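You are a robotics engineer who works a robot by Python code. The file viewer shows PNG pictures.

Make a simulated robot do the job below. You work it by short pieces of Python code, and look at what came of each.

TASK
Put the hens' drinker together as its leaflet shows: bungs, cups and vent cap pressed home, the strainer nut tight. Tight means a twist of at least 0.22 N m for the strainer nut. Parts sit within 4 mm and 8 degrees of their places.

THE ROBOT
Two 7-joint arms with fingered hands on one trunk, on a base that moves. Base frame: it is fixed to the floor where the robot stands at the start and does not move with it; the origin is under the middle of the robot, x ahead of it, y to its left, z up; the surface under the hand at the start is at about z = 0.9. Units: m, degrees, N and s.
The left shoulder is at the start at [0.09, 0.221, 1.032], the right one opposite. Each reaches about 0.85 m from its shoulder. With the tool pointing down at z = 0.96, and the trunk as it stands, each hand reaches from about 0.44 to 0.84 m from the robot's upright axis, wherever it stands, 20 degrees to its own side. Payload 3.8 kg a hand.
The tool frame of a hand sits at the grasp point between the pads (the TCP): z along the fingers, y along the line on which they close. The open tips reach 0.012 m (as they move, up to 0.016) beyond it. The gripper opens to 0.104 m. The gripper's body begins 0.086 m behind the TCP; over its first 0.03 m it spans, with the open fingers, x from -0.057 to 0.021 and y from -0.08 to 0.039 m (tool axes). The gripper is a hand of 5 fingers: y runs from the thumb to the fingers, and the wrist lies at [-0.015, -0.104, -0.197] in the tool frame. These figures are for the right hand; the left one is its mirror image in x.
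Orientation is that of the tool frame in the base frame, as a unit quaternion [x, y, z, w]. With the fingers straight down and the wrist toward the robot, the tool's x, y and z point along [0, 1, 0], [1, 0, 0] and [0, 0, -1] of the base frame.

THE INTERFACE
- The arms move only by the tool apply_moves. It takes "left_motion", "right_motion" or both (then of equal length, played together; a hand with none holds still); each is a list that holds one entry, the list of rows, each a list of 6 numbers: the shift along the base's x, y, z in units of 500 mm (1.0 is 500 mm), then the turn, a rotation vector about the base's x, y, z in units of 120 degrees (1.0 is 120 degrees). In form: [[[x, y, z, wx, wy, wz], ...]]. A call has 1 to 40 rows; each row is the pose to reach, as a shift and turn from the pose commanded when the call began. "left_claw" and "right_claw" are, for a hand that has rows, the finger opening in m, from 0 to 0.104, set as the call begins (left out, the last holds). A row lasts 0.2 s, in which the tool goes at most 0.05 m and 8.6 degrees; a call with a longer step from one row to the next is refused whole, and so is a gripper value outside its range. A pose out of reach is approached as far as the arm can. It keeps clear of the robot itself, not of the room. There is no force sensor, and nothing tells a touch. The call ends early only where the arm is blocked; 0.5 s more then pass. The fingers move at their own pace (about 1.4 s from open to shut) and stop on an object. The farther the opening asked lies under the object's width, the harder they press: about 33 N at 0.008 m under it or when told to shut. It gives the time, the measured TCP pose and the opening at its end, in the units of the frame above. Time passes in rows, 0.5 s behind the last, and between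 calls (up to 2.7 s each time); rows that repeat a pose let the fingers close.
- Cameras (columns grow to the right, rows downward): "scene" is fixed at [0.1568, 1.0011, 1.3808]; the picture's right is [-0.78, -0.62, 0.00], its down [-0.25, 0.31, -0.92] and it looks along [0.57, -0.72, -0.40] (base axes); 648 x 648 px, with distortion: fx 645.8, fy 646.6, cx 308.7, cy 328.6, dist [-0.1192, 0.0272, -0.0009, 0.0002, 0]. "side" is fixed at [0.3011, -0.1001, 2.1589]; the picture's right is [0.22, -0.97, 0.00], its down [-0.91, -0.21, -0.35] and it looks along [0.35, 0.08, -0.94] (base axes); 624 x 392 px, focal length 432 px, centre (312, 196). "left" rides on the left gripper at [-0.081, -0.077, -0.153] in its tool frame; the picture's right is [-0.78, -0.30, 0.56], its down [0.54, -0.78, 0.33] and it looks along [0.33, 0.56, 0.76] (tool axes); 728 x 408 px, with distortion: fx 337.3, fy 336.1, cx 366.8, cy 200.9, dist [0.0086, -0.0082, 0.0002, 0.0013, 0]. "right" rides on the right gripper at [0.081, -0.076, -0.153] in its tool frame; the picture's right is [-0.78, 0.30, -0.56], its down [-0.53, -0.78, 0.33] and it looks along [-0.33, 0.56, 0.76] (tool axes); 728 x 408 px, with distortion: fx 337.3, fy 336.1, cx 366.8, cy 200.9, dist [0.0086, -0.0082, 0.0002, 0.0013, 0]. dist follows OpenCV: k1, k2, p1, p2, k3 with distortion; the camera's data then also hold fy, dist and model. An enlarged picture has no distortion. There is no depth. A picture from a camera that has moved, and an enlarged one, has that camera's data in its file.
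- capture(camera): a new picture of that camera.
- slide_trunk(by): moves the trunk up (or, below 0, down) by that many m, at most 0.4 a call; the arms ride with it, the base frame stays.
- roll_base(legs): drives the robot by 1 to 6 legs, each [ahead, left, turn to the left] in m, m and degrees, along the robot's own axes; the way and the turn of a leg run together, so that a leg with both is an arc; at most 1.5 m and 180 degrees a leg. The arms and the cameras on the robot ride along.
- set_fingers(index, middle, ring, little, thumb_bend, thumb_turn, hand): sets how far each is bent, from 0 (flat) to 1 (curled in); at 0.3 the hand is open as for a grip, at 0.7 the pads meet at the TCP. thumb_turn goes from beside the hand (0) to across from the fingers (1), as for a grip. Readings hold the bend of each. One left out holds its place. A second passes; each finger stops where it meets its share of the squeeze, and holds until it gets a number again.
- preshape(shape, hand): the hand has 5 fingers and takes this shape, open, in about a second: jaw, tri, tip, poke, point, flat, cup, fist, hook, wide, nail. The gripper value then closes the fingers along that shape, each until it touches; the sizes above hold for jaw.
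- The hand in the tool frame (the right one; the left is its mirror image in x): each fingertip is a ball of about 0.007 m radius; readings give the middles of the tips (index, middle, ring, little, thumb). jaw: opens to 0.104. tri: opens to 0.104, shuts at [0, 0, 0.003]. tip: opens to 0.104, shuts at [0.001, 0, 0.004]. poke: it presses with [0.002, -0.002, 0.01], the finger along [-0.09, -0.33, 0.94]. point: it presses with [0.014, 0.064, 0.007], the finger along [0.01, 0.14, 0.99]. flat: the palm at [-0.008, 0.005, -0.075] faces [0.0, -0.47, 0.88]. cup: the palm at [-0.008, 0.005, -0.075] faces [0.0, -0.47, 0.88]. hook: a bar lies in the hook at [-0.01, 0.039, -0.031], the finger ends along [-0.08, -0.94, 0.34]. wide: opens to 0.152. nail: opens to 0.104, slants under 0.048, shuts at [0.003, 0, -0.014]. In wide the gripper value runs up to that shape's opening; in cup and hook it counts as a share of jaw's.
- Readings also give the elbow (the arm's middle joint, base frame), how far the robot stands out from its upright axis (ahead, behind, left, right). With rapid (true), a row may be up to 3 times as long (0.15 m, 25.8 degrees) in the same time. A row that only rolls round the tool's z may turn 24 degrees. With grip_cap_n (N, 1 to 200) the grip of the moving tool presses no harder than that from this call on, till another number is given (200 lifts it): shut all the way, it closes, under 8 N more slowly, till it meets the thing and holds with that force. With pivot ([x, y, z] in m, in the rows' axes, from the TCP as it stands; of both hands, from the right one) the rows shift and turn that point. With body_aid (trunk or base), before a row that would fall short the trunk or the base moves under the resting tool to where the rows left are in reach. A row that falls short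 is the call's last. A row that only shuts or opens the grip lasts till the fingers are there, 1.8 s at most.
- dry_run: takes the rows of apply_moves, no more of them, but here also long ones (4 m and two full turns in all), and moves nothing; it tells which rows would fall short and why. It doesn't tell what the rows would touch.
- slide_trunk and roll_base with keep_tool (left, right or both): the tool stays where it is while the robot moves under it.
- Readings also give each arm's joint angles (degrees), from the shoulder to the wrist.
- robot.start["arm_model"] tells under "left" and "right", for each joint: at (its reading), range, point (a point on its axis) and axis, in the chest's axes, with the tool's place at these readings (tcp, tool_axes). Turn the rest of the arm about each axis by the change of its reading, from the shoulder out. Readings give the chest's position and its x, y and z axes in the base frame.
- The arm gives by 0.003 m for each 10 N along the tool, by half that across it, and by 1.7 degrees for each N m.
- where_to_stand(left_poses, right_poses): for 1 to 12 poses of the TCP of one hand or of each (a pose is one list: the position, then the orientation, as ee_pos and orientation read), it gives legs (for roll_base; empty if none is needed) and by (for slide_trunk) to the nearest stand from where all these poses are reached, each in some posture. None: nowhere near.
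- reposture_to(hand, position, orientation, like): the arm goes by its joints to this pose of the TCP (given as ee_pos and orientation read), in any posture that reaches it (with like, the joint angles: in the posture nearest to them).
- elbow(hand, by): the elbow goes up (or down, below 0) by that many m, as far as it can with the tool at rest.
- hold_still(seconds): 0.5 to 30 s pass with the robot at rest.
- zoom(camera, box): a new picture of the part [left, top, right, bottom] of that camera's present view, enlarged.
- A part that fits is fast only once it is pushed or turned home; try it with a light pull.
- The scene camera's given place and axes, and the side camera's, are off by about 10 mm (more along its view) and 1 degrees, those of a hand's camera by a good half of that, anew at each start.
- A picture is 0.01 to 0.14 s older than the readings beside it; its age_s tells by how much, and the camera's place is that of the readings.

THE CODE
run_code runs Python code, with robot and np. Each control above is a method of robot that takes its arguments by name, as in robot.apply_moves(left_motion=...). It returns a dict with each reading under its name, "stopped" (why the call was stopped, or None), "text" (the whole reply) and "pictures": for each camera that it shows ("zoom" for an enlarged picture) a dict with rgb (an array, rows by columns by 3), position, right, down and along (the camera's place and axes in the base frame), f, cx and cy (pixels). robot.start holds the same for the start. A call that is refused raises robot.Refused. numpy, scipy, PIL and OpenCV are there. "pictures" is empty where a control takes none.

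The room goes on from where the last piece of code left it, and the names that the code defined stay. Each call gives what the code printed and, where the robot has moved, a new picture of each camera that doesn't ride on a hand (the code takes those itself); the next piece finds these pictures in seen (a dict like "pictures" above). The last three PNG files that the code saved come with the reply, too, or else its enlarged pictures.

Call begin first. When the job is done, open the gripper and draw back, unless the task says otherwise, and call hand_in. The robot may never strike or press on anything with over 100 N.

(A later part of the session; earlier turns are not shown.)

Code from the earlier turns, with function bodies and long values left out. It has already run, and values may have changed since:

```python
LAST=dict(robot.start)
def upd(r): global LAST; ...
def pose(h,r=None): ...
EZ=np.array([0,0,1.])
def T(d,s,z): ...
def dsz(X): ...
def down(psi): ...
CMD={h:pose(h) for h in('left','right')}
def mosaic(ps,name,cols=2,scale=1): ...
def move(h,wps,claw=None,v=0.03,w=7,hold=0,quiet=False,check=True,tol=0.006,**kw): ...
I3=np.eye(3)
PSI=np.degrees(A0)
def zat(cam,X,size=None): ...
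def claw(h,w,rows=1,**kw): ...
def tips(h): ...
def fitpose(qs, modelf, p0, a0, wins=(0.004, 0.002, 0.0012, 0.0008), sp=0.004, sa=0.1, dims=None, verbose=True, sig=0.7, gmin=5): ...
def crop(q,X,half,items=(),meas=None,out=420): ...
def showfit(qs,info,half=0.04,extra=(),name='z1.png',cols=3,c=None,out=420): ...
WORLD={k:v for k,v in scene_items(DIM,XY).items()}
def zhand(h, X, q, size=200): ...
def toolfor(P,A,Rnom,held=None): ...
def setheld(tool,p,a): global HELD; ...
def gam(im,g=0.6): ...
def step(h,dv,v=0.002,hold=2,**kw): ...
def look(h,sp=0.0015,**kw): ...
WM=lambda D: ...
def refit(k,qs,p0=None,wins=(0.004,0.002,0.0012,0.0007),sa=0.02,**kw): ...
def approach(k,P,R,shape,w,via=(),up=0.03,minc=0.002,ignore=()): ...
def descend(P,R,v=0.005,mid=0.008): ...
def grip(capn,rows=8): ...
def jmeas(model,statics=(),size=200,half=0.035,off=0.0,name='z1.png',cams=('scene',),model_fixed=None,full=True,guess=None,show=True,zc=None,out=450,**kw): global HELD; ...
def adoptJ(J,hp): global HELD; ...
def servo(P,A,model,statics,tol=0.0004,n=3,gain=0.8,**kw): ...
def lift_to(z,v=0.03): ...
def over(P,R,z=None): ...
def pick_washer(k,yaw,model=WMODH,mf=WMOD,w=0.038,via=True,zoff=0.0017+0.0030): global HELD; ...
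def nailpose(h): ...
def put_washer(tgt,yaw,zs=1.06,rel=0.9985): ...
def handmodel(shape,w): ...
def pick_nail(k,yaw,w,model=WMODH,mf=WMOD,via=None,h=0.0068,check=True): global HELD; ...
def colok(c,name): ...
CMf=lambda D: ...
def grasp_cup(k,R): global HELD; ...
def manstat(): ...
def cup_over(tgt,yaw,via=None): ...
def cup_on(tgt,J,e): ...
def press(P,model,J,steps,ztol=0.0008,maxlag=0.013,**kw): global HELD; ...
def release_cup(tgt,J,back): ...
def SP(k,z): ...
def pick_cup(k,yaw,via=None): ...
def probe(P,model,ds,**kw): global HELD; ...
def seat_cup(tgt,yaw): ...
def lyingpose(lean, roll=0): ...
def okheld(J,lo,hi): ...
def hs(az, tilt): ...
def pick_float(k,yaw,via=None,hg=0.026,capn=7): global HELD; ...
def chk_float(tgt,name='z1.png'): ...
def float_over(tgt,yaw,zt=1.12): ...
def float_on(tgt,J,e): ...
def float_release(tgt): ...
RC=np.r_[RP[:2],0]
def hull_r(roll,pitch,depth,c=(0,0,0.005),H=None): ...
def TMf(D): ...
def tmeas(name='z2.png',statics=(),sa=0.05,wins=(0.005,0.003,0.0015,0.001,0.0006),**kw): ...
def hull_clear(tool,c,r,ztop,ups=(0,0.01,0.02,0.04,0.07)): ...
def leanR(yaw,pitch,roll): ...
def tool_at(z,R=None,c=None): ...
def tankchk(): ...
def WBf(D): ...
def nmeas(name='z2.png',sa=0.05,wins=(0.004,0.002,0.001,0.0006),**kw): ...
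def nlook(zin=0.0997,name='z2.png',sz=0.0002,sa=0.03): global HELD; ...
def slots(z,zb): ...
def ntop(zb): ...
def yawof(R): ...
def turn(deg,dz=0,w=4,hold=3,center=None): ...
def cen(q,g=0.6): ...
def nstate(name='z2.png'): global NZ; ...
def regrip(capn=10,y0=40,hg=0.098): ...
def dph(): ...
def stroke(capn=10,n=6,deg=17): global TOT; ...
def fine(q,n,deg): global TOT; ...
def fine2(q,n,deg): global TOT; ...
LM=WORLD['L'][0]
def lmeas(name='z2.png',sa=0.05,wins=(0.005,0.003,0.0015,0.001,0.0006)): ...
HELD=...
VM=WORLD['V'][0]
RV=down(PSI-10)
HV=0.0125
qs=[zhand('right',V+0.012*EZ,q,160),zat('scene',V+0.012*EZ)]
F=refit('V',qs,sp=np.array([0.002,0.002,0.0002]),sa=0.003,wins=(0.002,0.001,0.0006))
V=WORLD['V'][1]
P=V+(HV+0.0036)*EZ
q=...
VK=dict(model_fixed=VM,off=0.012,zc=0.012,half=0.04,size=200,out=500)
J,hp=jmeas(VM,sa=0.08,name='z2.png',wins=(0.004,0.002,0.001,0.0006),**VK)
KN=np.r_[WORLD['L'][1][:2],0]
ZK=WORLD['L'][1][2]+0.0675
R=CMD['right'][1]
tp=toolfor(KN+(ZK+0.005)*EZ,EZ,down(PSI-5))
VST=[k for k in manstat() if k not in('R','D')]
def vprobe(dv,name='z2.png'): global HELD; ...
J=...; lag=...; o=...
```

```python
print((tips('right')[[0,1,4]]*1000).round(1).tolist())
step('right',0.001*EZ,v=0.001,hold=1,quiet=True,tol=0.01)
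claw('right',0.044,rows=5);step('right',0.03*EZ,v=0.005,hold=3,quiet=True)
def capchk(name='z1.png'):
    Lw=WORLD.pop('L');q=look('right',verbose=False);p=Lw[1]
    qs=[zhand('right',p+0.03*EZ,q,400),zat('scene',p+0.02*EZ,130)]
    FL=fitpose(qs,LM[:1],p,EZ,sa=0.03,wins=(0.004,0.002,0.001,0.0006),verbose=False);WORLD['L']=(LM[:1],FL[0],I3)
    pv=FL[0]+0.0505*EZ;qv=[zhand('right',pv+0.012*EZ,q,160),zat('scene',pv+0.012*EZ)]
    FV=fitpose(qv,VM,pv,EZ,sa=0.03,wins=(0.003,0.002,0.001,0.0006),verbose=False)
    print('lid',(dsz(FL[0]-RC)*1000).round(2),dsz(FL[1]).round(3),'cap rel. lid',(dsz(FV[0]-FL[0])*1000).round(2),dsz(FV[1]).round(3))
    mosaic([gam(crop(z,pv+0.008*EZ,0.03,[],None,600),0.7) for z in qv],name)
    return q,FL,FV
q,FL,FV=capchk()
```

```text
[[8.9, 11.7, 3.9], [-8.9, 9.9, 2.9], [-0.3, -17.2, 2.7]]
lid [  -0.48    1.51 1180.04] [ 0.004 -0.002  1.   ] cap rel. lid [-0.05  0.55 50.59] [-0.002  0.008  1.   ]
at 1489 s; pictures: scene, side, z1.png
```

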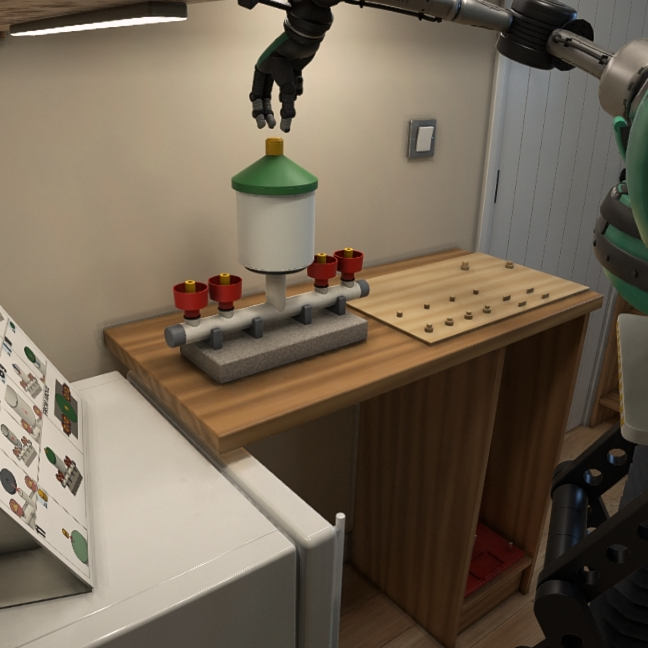

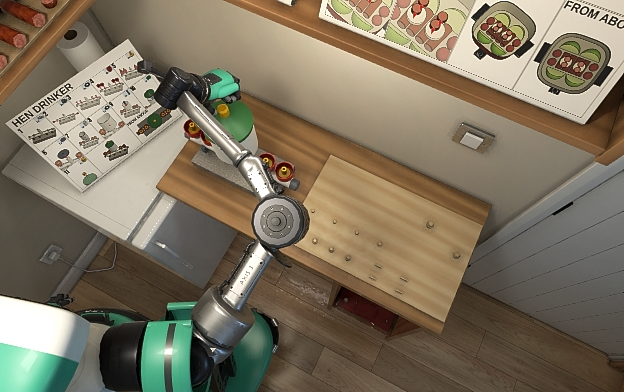

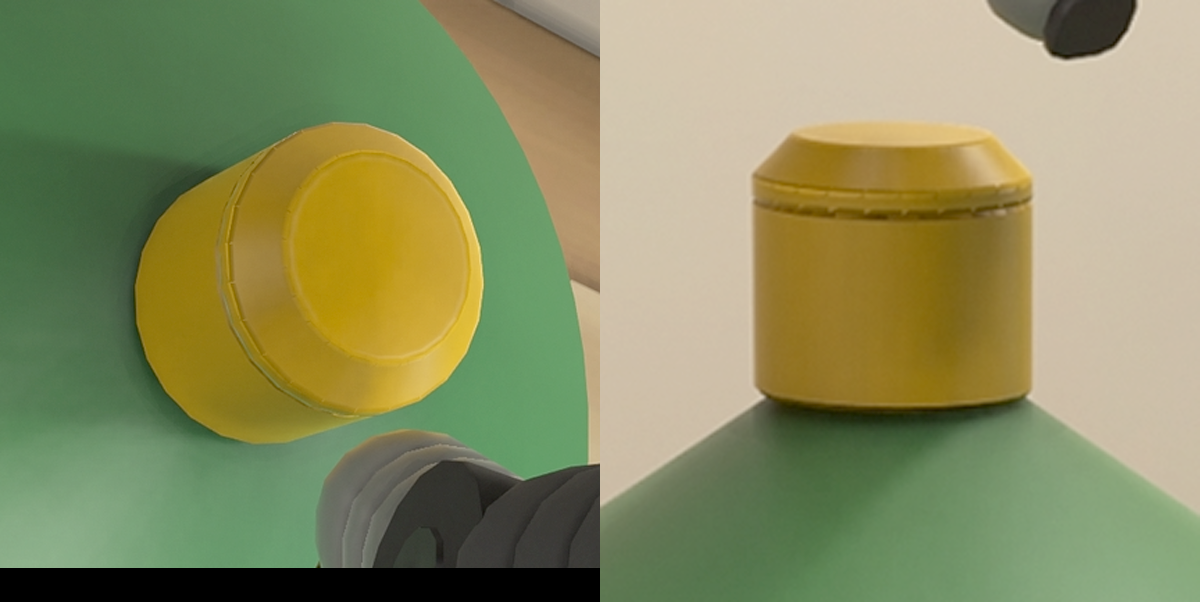

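```python
CMD['right']=q['tool'];Vp=FL[0]+0.0506*EZ;RV=down(PSI-5);P=Vp+(0.011+0.0036)*EZ
q=descend(P,RV,mid=0.008)
grip(14,rows=8);setheld(q['tool'],Vp,EZ)
def both(dv,name='z2.png'):
    step('right',dv,v=0.0012,hold=4,tol=0.025,quiet=True)
    Lw=WORLD.pop('L');q=look('right',verbose=False);p=Lw[1]
    qs=[zhand('right',p+0.03*EZ,q,420),zat('scene',p+0.03*EZ,120)]
    FL=fitpose(qs,LM[:1],p,EZ,sa=0.03,wins=(0.004,0.002,0.001,0.0006),verbose=False);WORLD['L']=(LM[:1],FL[0],I3)
    pv=FL[0]+0.0505*FL[1];qv=[zhand('right',pv+0.012*EZ,q,200),zat('scene',pv+0.012*EZ)]
    FV=fitpose(qv,VM,pv,FL[1],sa=0.03,wins=(0.004,0.002,0.001,0.0006),verbose=False)
    print('lid',(dsz(FL[0]-RC)*1000).round(2),dsz(FL[1]).round(3),'cap rel. lid',(dsz(FV[0]-FL[0])*1000).round(2),'lag',(dsz(q['tool'][0]-CMD['right'][0])*1000).round(1),'w',LAST['right_gripper_width'])
    mosaic([gam(crop(qv[1],pv+0.008*EZ,0.03,[],None,600),0.7),gam(crop(qs[1],p+0.025*EZ,0.08,[],None,600),0.7)],name)
    return q,FL,FV
q,FL,FV=both(-0.004*EZ,'z1.png');q,FL,FV=both(-0.003*EZ,'z1.png')
q,FL,FV=both(0.011*EZ,'z2.png')
```

```text
cam n 329 med 0.33 tool dsz [0.7255 0.4474 1.2532] vs cmd mm [-0.2 -0.9 -0. ] deg [-0.14 -0.2   0.11]
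cam n 314 med 0.38 tool dsz [0.726  0.4492 1.2455] vs cmd mm [0.3 0.9 0.3] deg [0.1 0.2 0.1]
at grasp, off mm [0.3 0.9 0.3]
width 0.0183 [[9.0, 16.0, 4.3], [-9.0, 14.9, 4.0], [0.1, -18.6, 3.3]]
in hand mm [-0.9 -0.2 14.9] [ 0.002 -0.004 -1.   ]
lid [  -0.22    1.75 1179.92] [ 0.005 -0.001  1.   ] cap rel. lid [-0.08  0.46 50.37] lag [0.4 0.7 3.8] w 0.0187
lid [  -0.2     1.77 1179.92] [ 0.005 -0.001  1.   ] cap rel. lid [-0.03  0.51 50.33] lag [0.3 0.8 6.3] w 0.0188
lid [  -0.49    1.42 1184.01] [0.016 0.003 1.   ] cap rel. lid [ 0.63  0.46 50.28] lag [0.4 1.  0.9] w 0.0189
at 1502 s; pictures: scene, side, z1.png, z2.png
```

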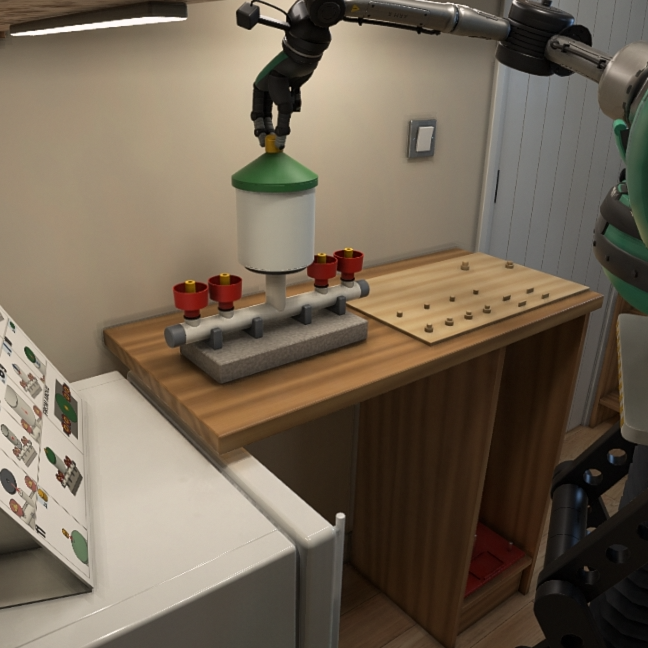

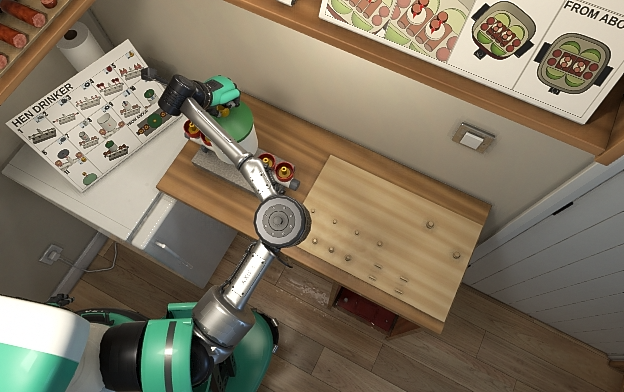

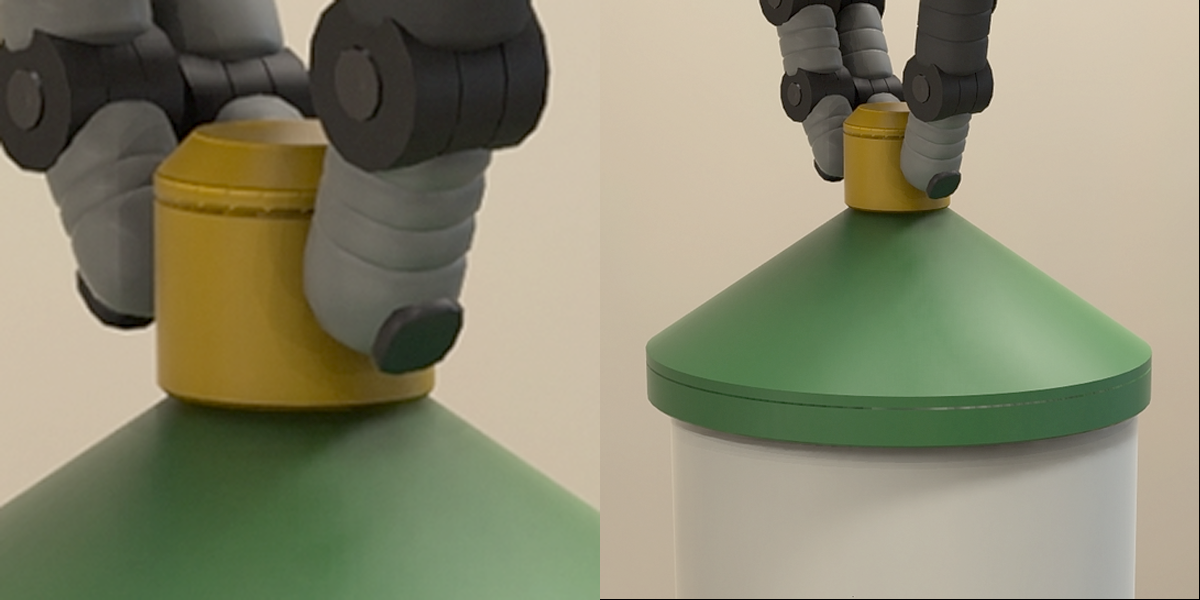

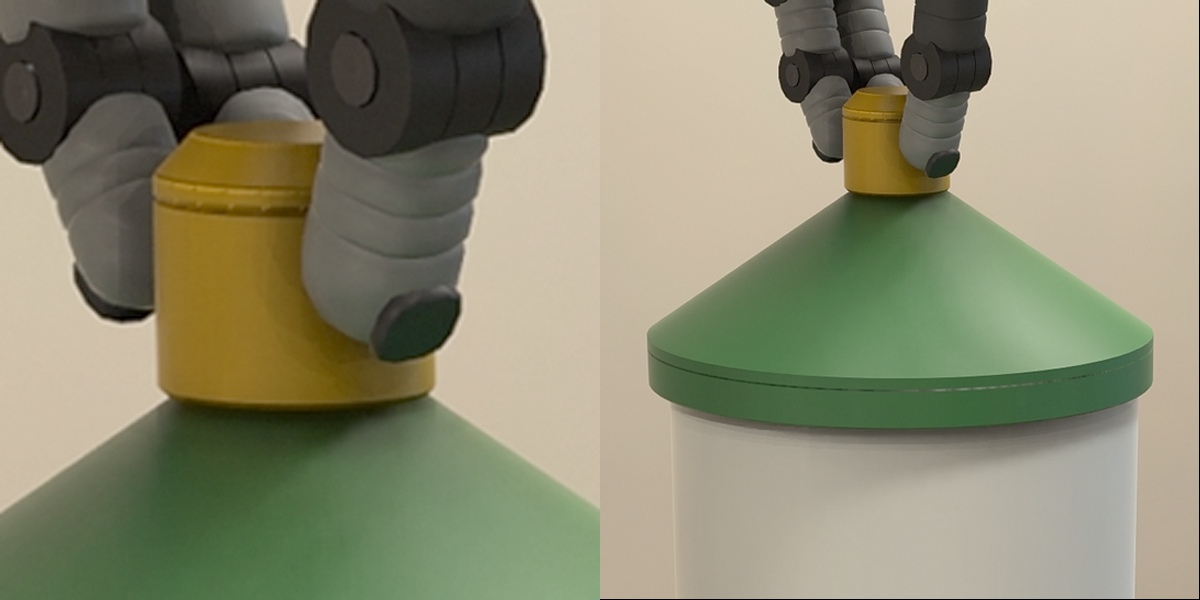

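```python
o=FL[0]-RC;o[2]=0
q,FL,FV=both(-0.6*o-(FL[0][2]-1.1799+0.001)*EZ)
for i in range(3):
    o=FL[0]-RC;o[2]=0
    if np.linalg.norm(o)<0.0008: break
    q,FL,FV=both(-0.7*o)
claw('right',0.044,rows=5);step('right',0.04*EZ,v=0.005,hold=3,quiet=True)
q,FL,FV=capchk()
```

```text
lid [  -0.54    1.03 1180.67] [-0.002  0.006  1.   ] cap rel. lid [ 0.2   0.21 49.57] lag [-0.6  1.2  2. ] w 0.019
lid [   0.04    1.15 1179.83] [ 0.007 -0.003  1.   ] cap rel. lid [-0.12  0.01 50.43] lag [-0.6  1.7  1.8] w 0.0189
lid [   1.     -0.88 1179.91] [-0.001  0.001  1.   ] cap rel. lid [ 0.01  0.49 50.38] lag [0.7 0.9 1.4] w 0.0189
lid [   0.65   -0.63 1179.94] [-0.002  0.002  1.   ] cap rel. lid [-0.03  0.39 50.35] lag [0.9 0.7 1.4] w 0.0189
lid [  -0.03   -0.51 1179.76] [ 0.002 -0.     1.   ] cap rel. lid [-0.18  0.7  51.01] [-0.009  0.013  1.   ]
at 1512 s; pictures: scene, side, z2.png, z1.png
```

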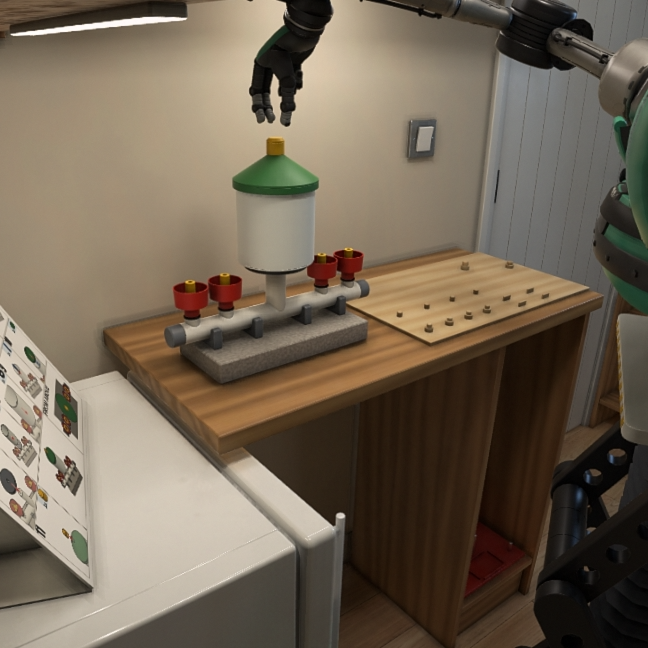

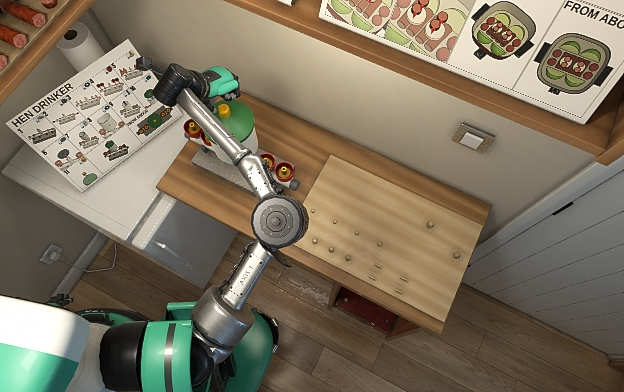

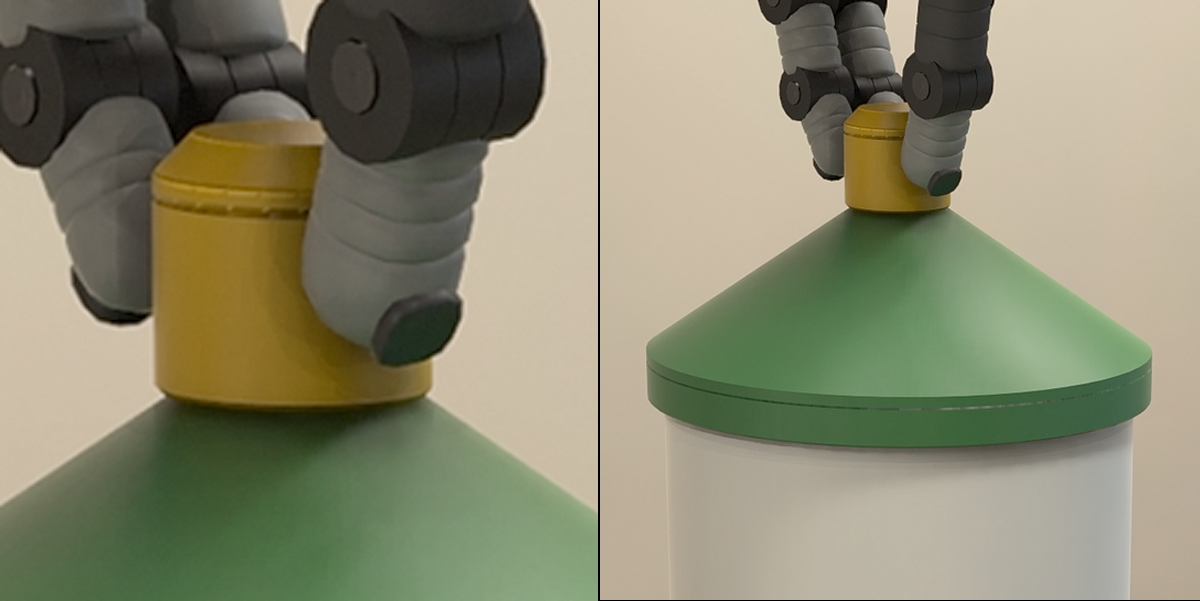

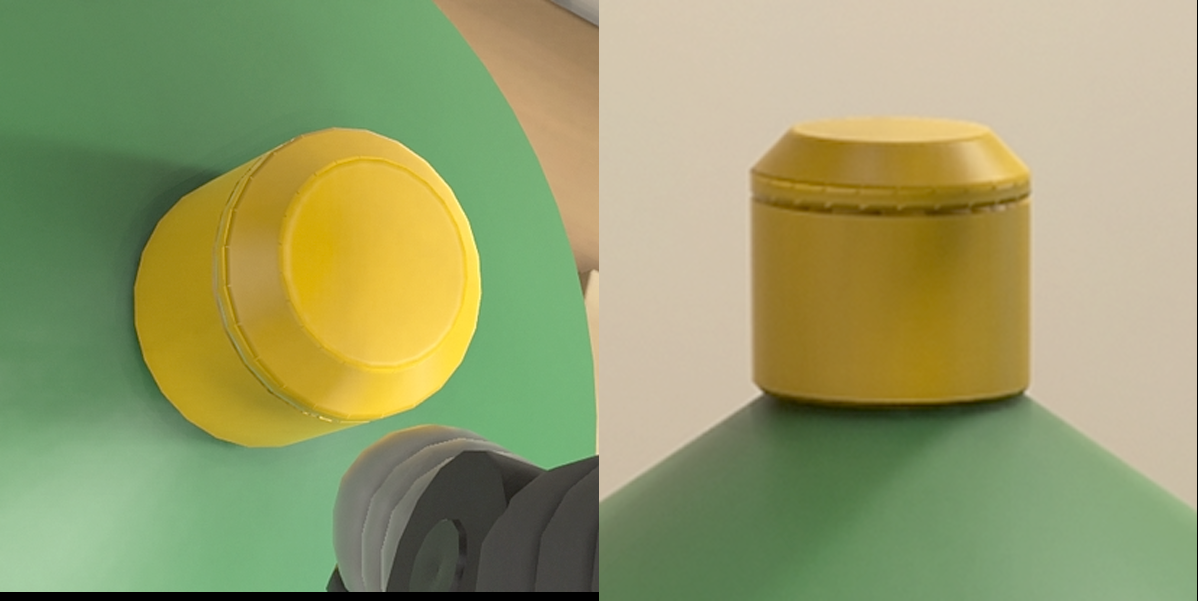

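```python
move('right',[lift_to(1.30),(T(0.64,0.25,1.30),down(PSI-10)),(T(0.58,0.05,1.22),down(PSI-20))],v=0.025,hold=1)
upd(robot.preshape(shape='jaw',hand='right'));claw('right',0.104,rows=3)
upd(robot.hold_still(seconds=3))
z1=zat('scene',RC+1.09*EZ,280);z2=zat('side',RC+1.06*EZ,190)
mosaic([gam(z1['rgb'],0.8)],'a.png',cols=1,scale=1.6);mosaic([z2['rgb']],'b.png',cols=1,scale=2)
ims=[]
for k in ('B1','cS1','cS2','cS3','cS4','B2'):
    m_,p,Rm=WORLD[k];z=zat('scene',p+(0.02*EZ if k[0]=='c' else 0))
    F=fitpose([z],m_,p,Rm[:,2],sp=0.001,sa=0.01,wins=(0.002,0.001,0.0006),verbose=False);print(k,(dsz(F[0]-p)*1000).round(1))
    ims.append(gam(crop(z,p+(0.02*EZ if k[0]=='c' else 0),0.045,[],None,450),0.7))
mosaic(ims,'c.png',cols=3)
print(dsz(pose('right')[0]),dsz(pose('left')[0]),LAST['right_gripper_width'],LAST['left_gripper_width'])
```

```text
right dsz [0.5834 0.0511 1.2198] err mm [ 3.6  0.2 -0.2] deg [0.05 0.15 0.06] w 0.0438 q [127.5, 124.8, -96.6, 135.2, -120.0, 100.5, -129.8]
B1 [-0.1  0.4 -0.1]
cS1 [ 0.5 -0.1 -0.2]
cS2 [ 0.6 -0.2 -0.2]
cS3 [ 0.5 -0.2 -0. ]
cS4 [ 0.5 -0.4 -0.1]
B2 [-0.2 -0.2  0. ]
[0.5825 0.0488 1.2194] [0.0556 0.7599 0.7017] 0.0966 0.1035
at 1525 s; pictures: scene, side, a.png, b.png, c.png
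```

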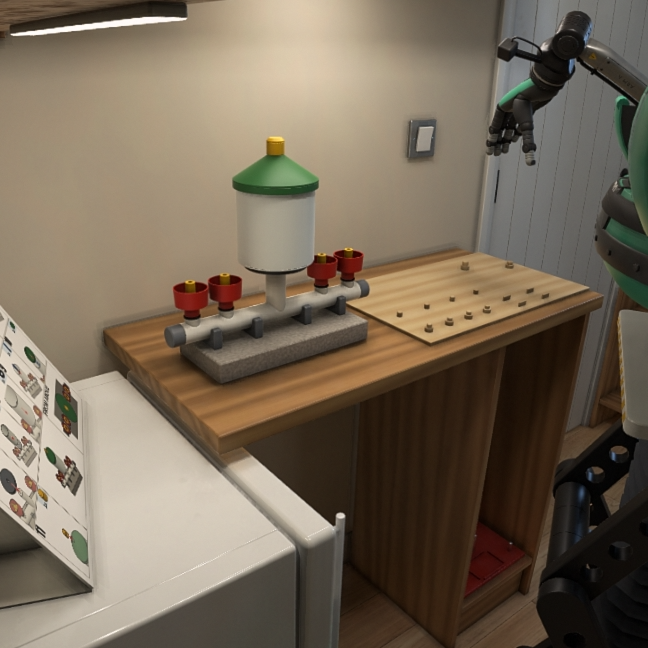

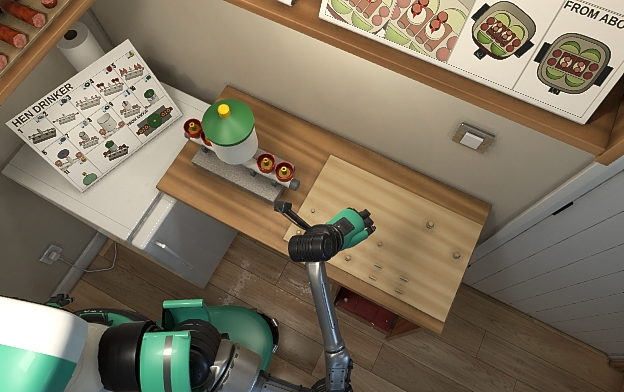

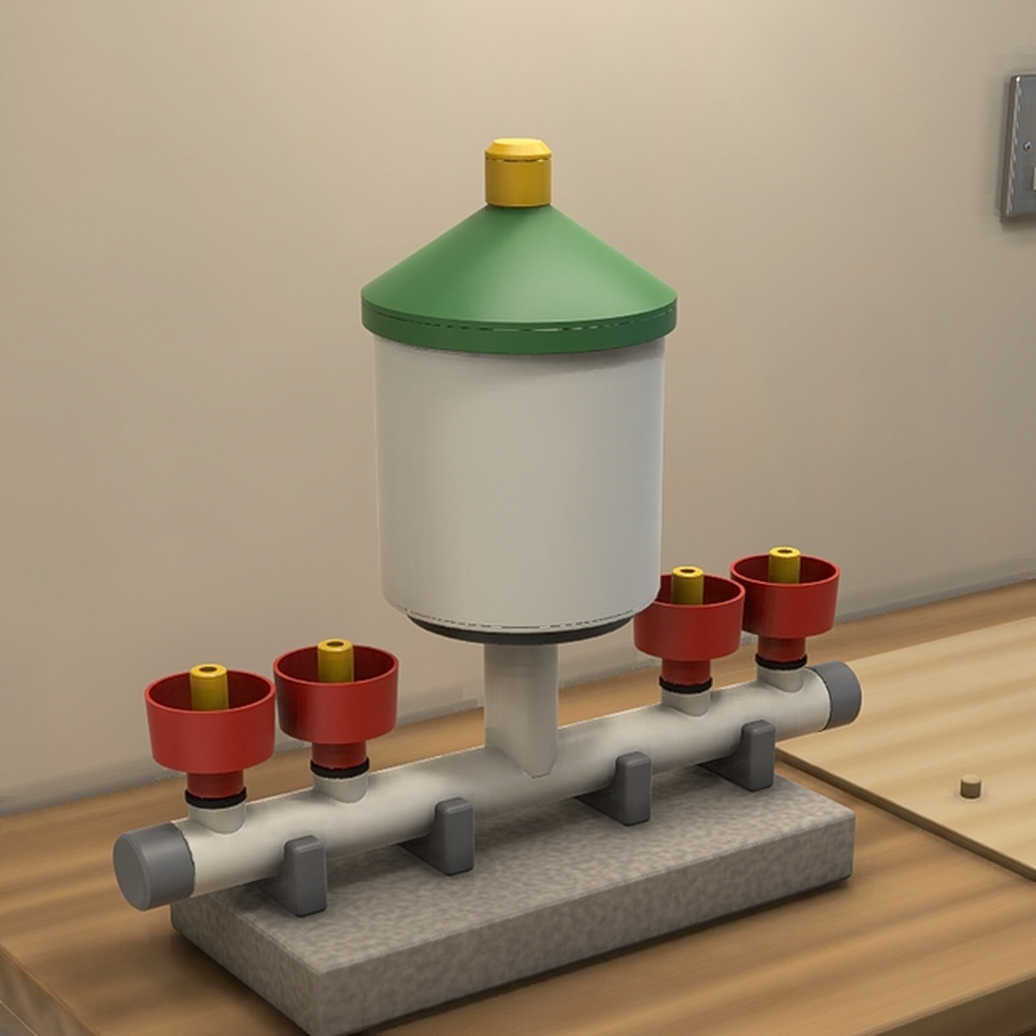

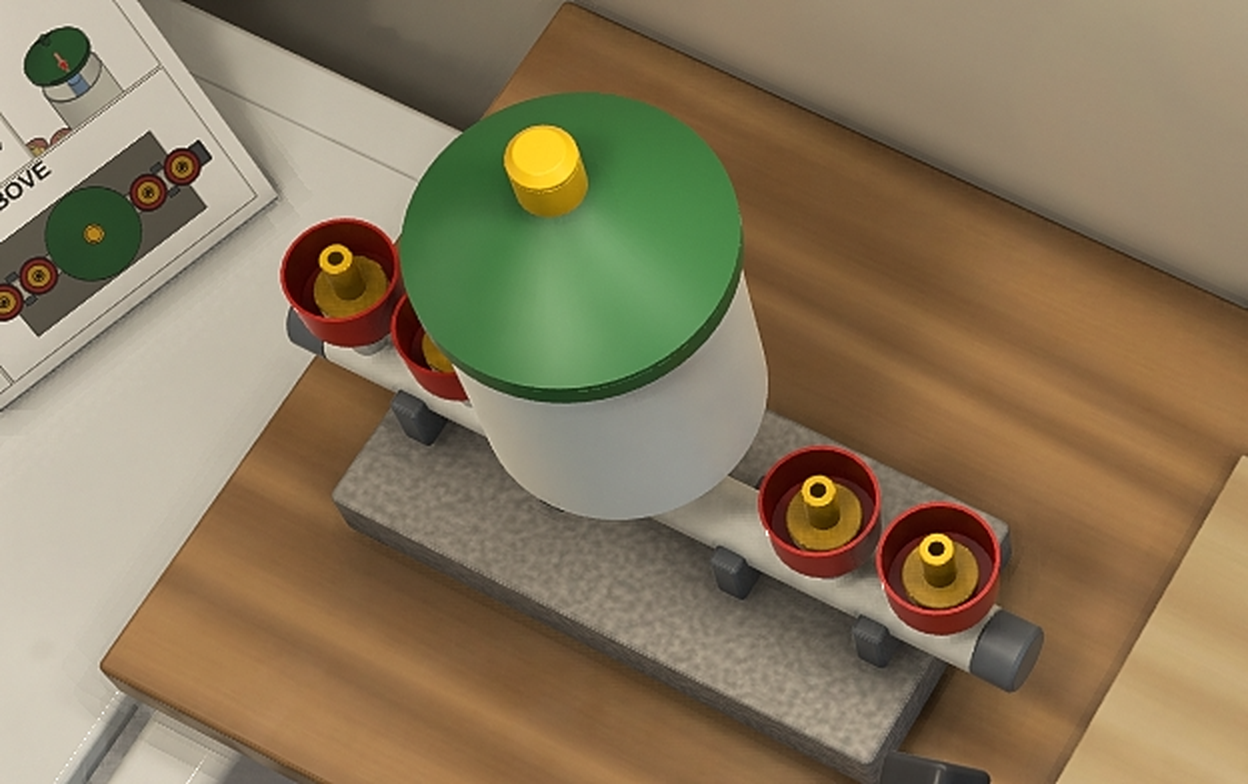

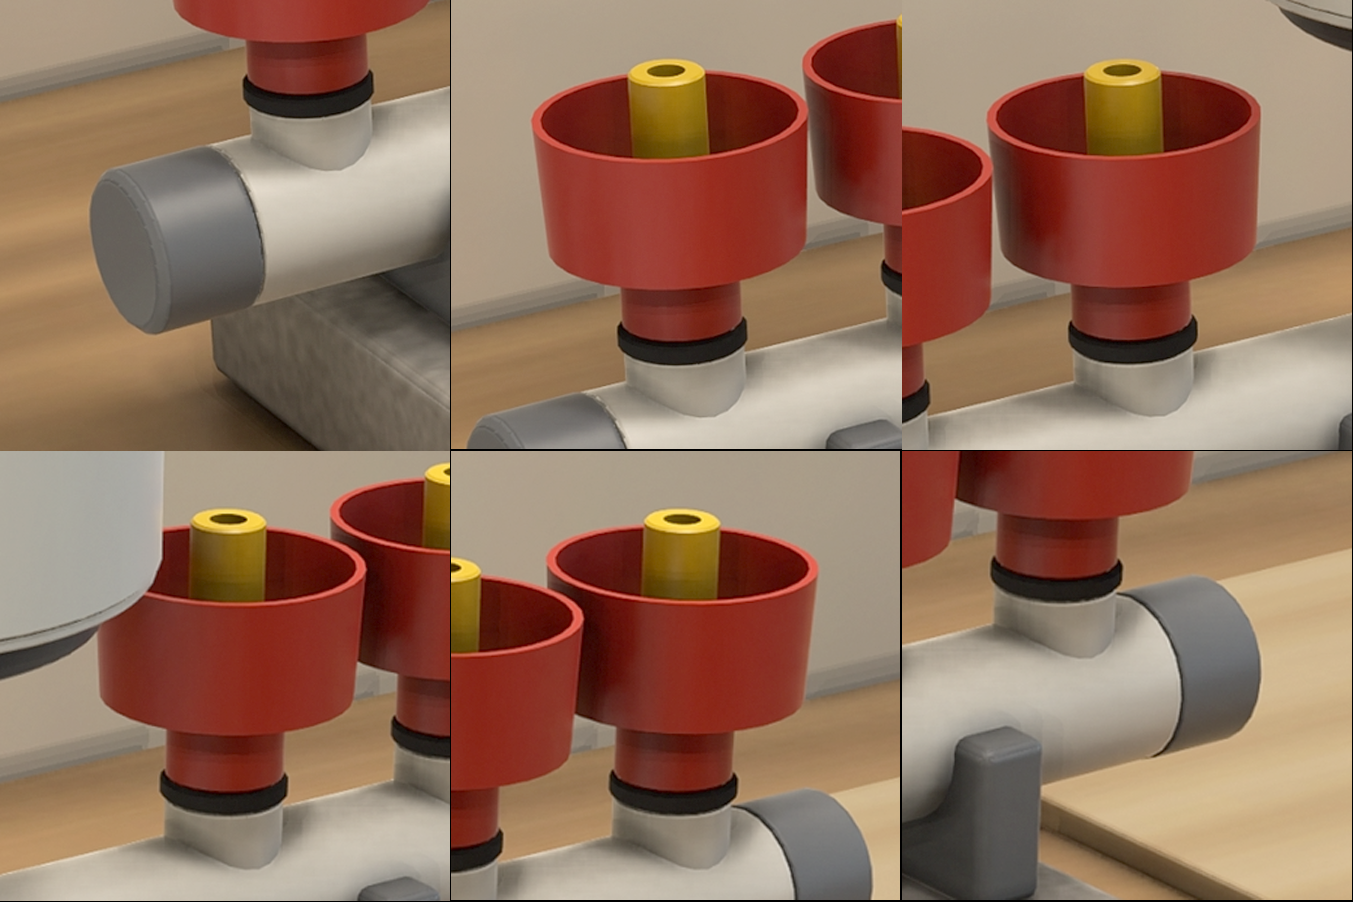

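Request:
hand_in()

```text
Handed in.
```

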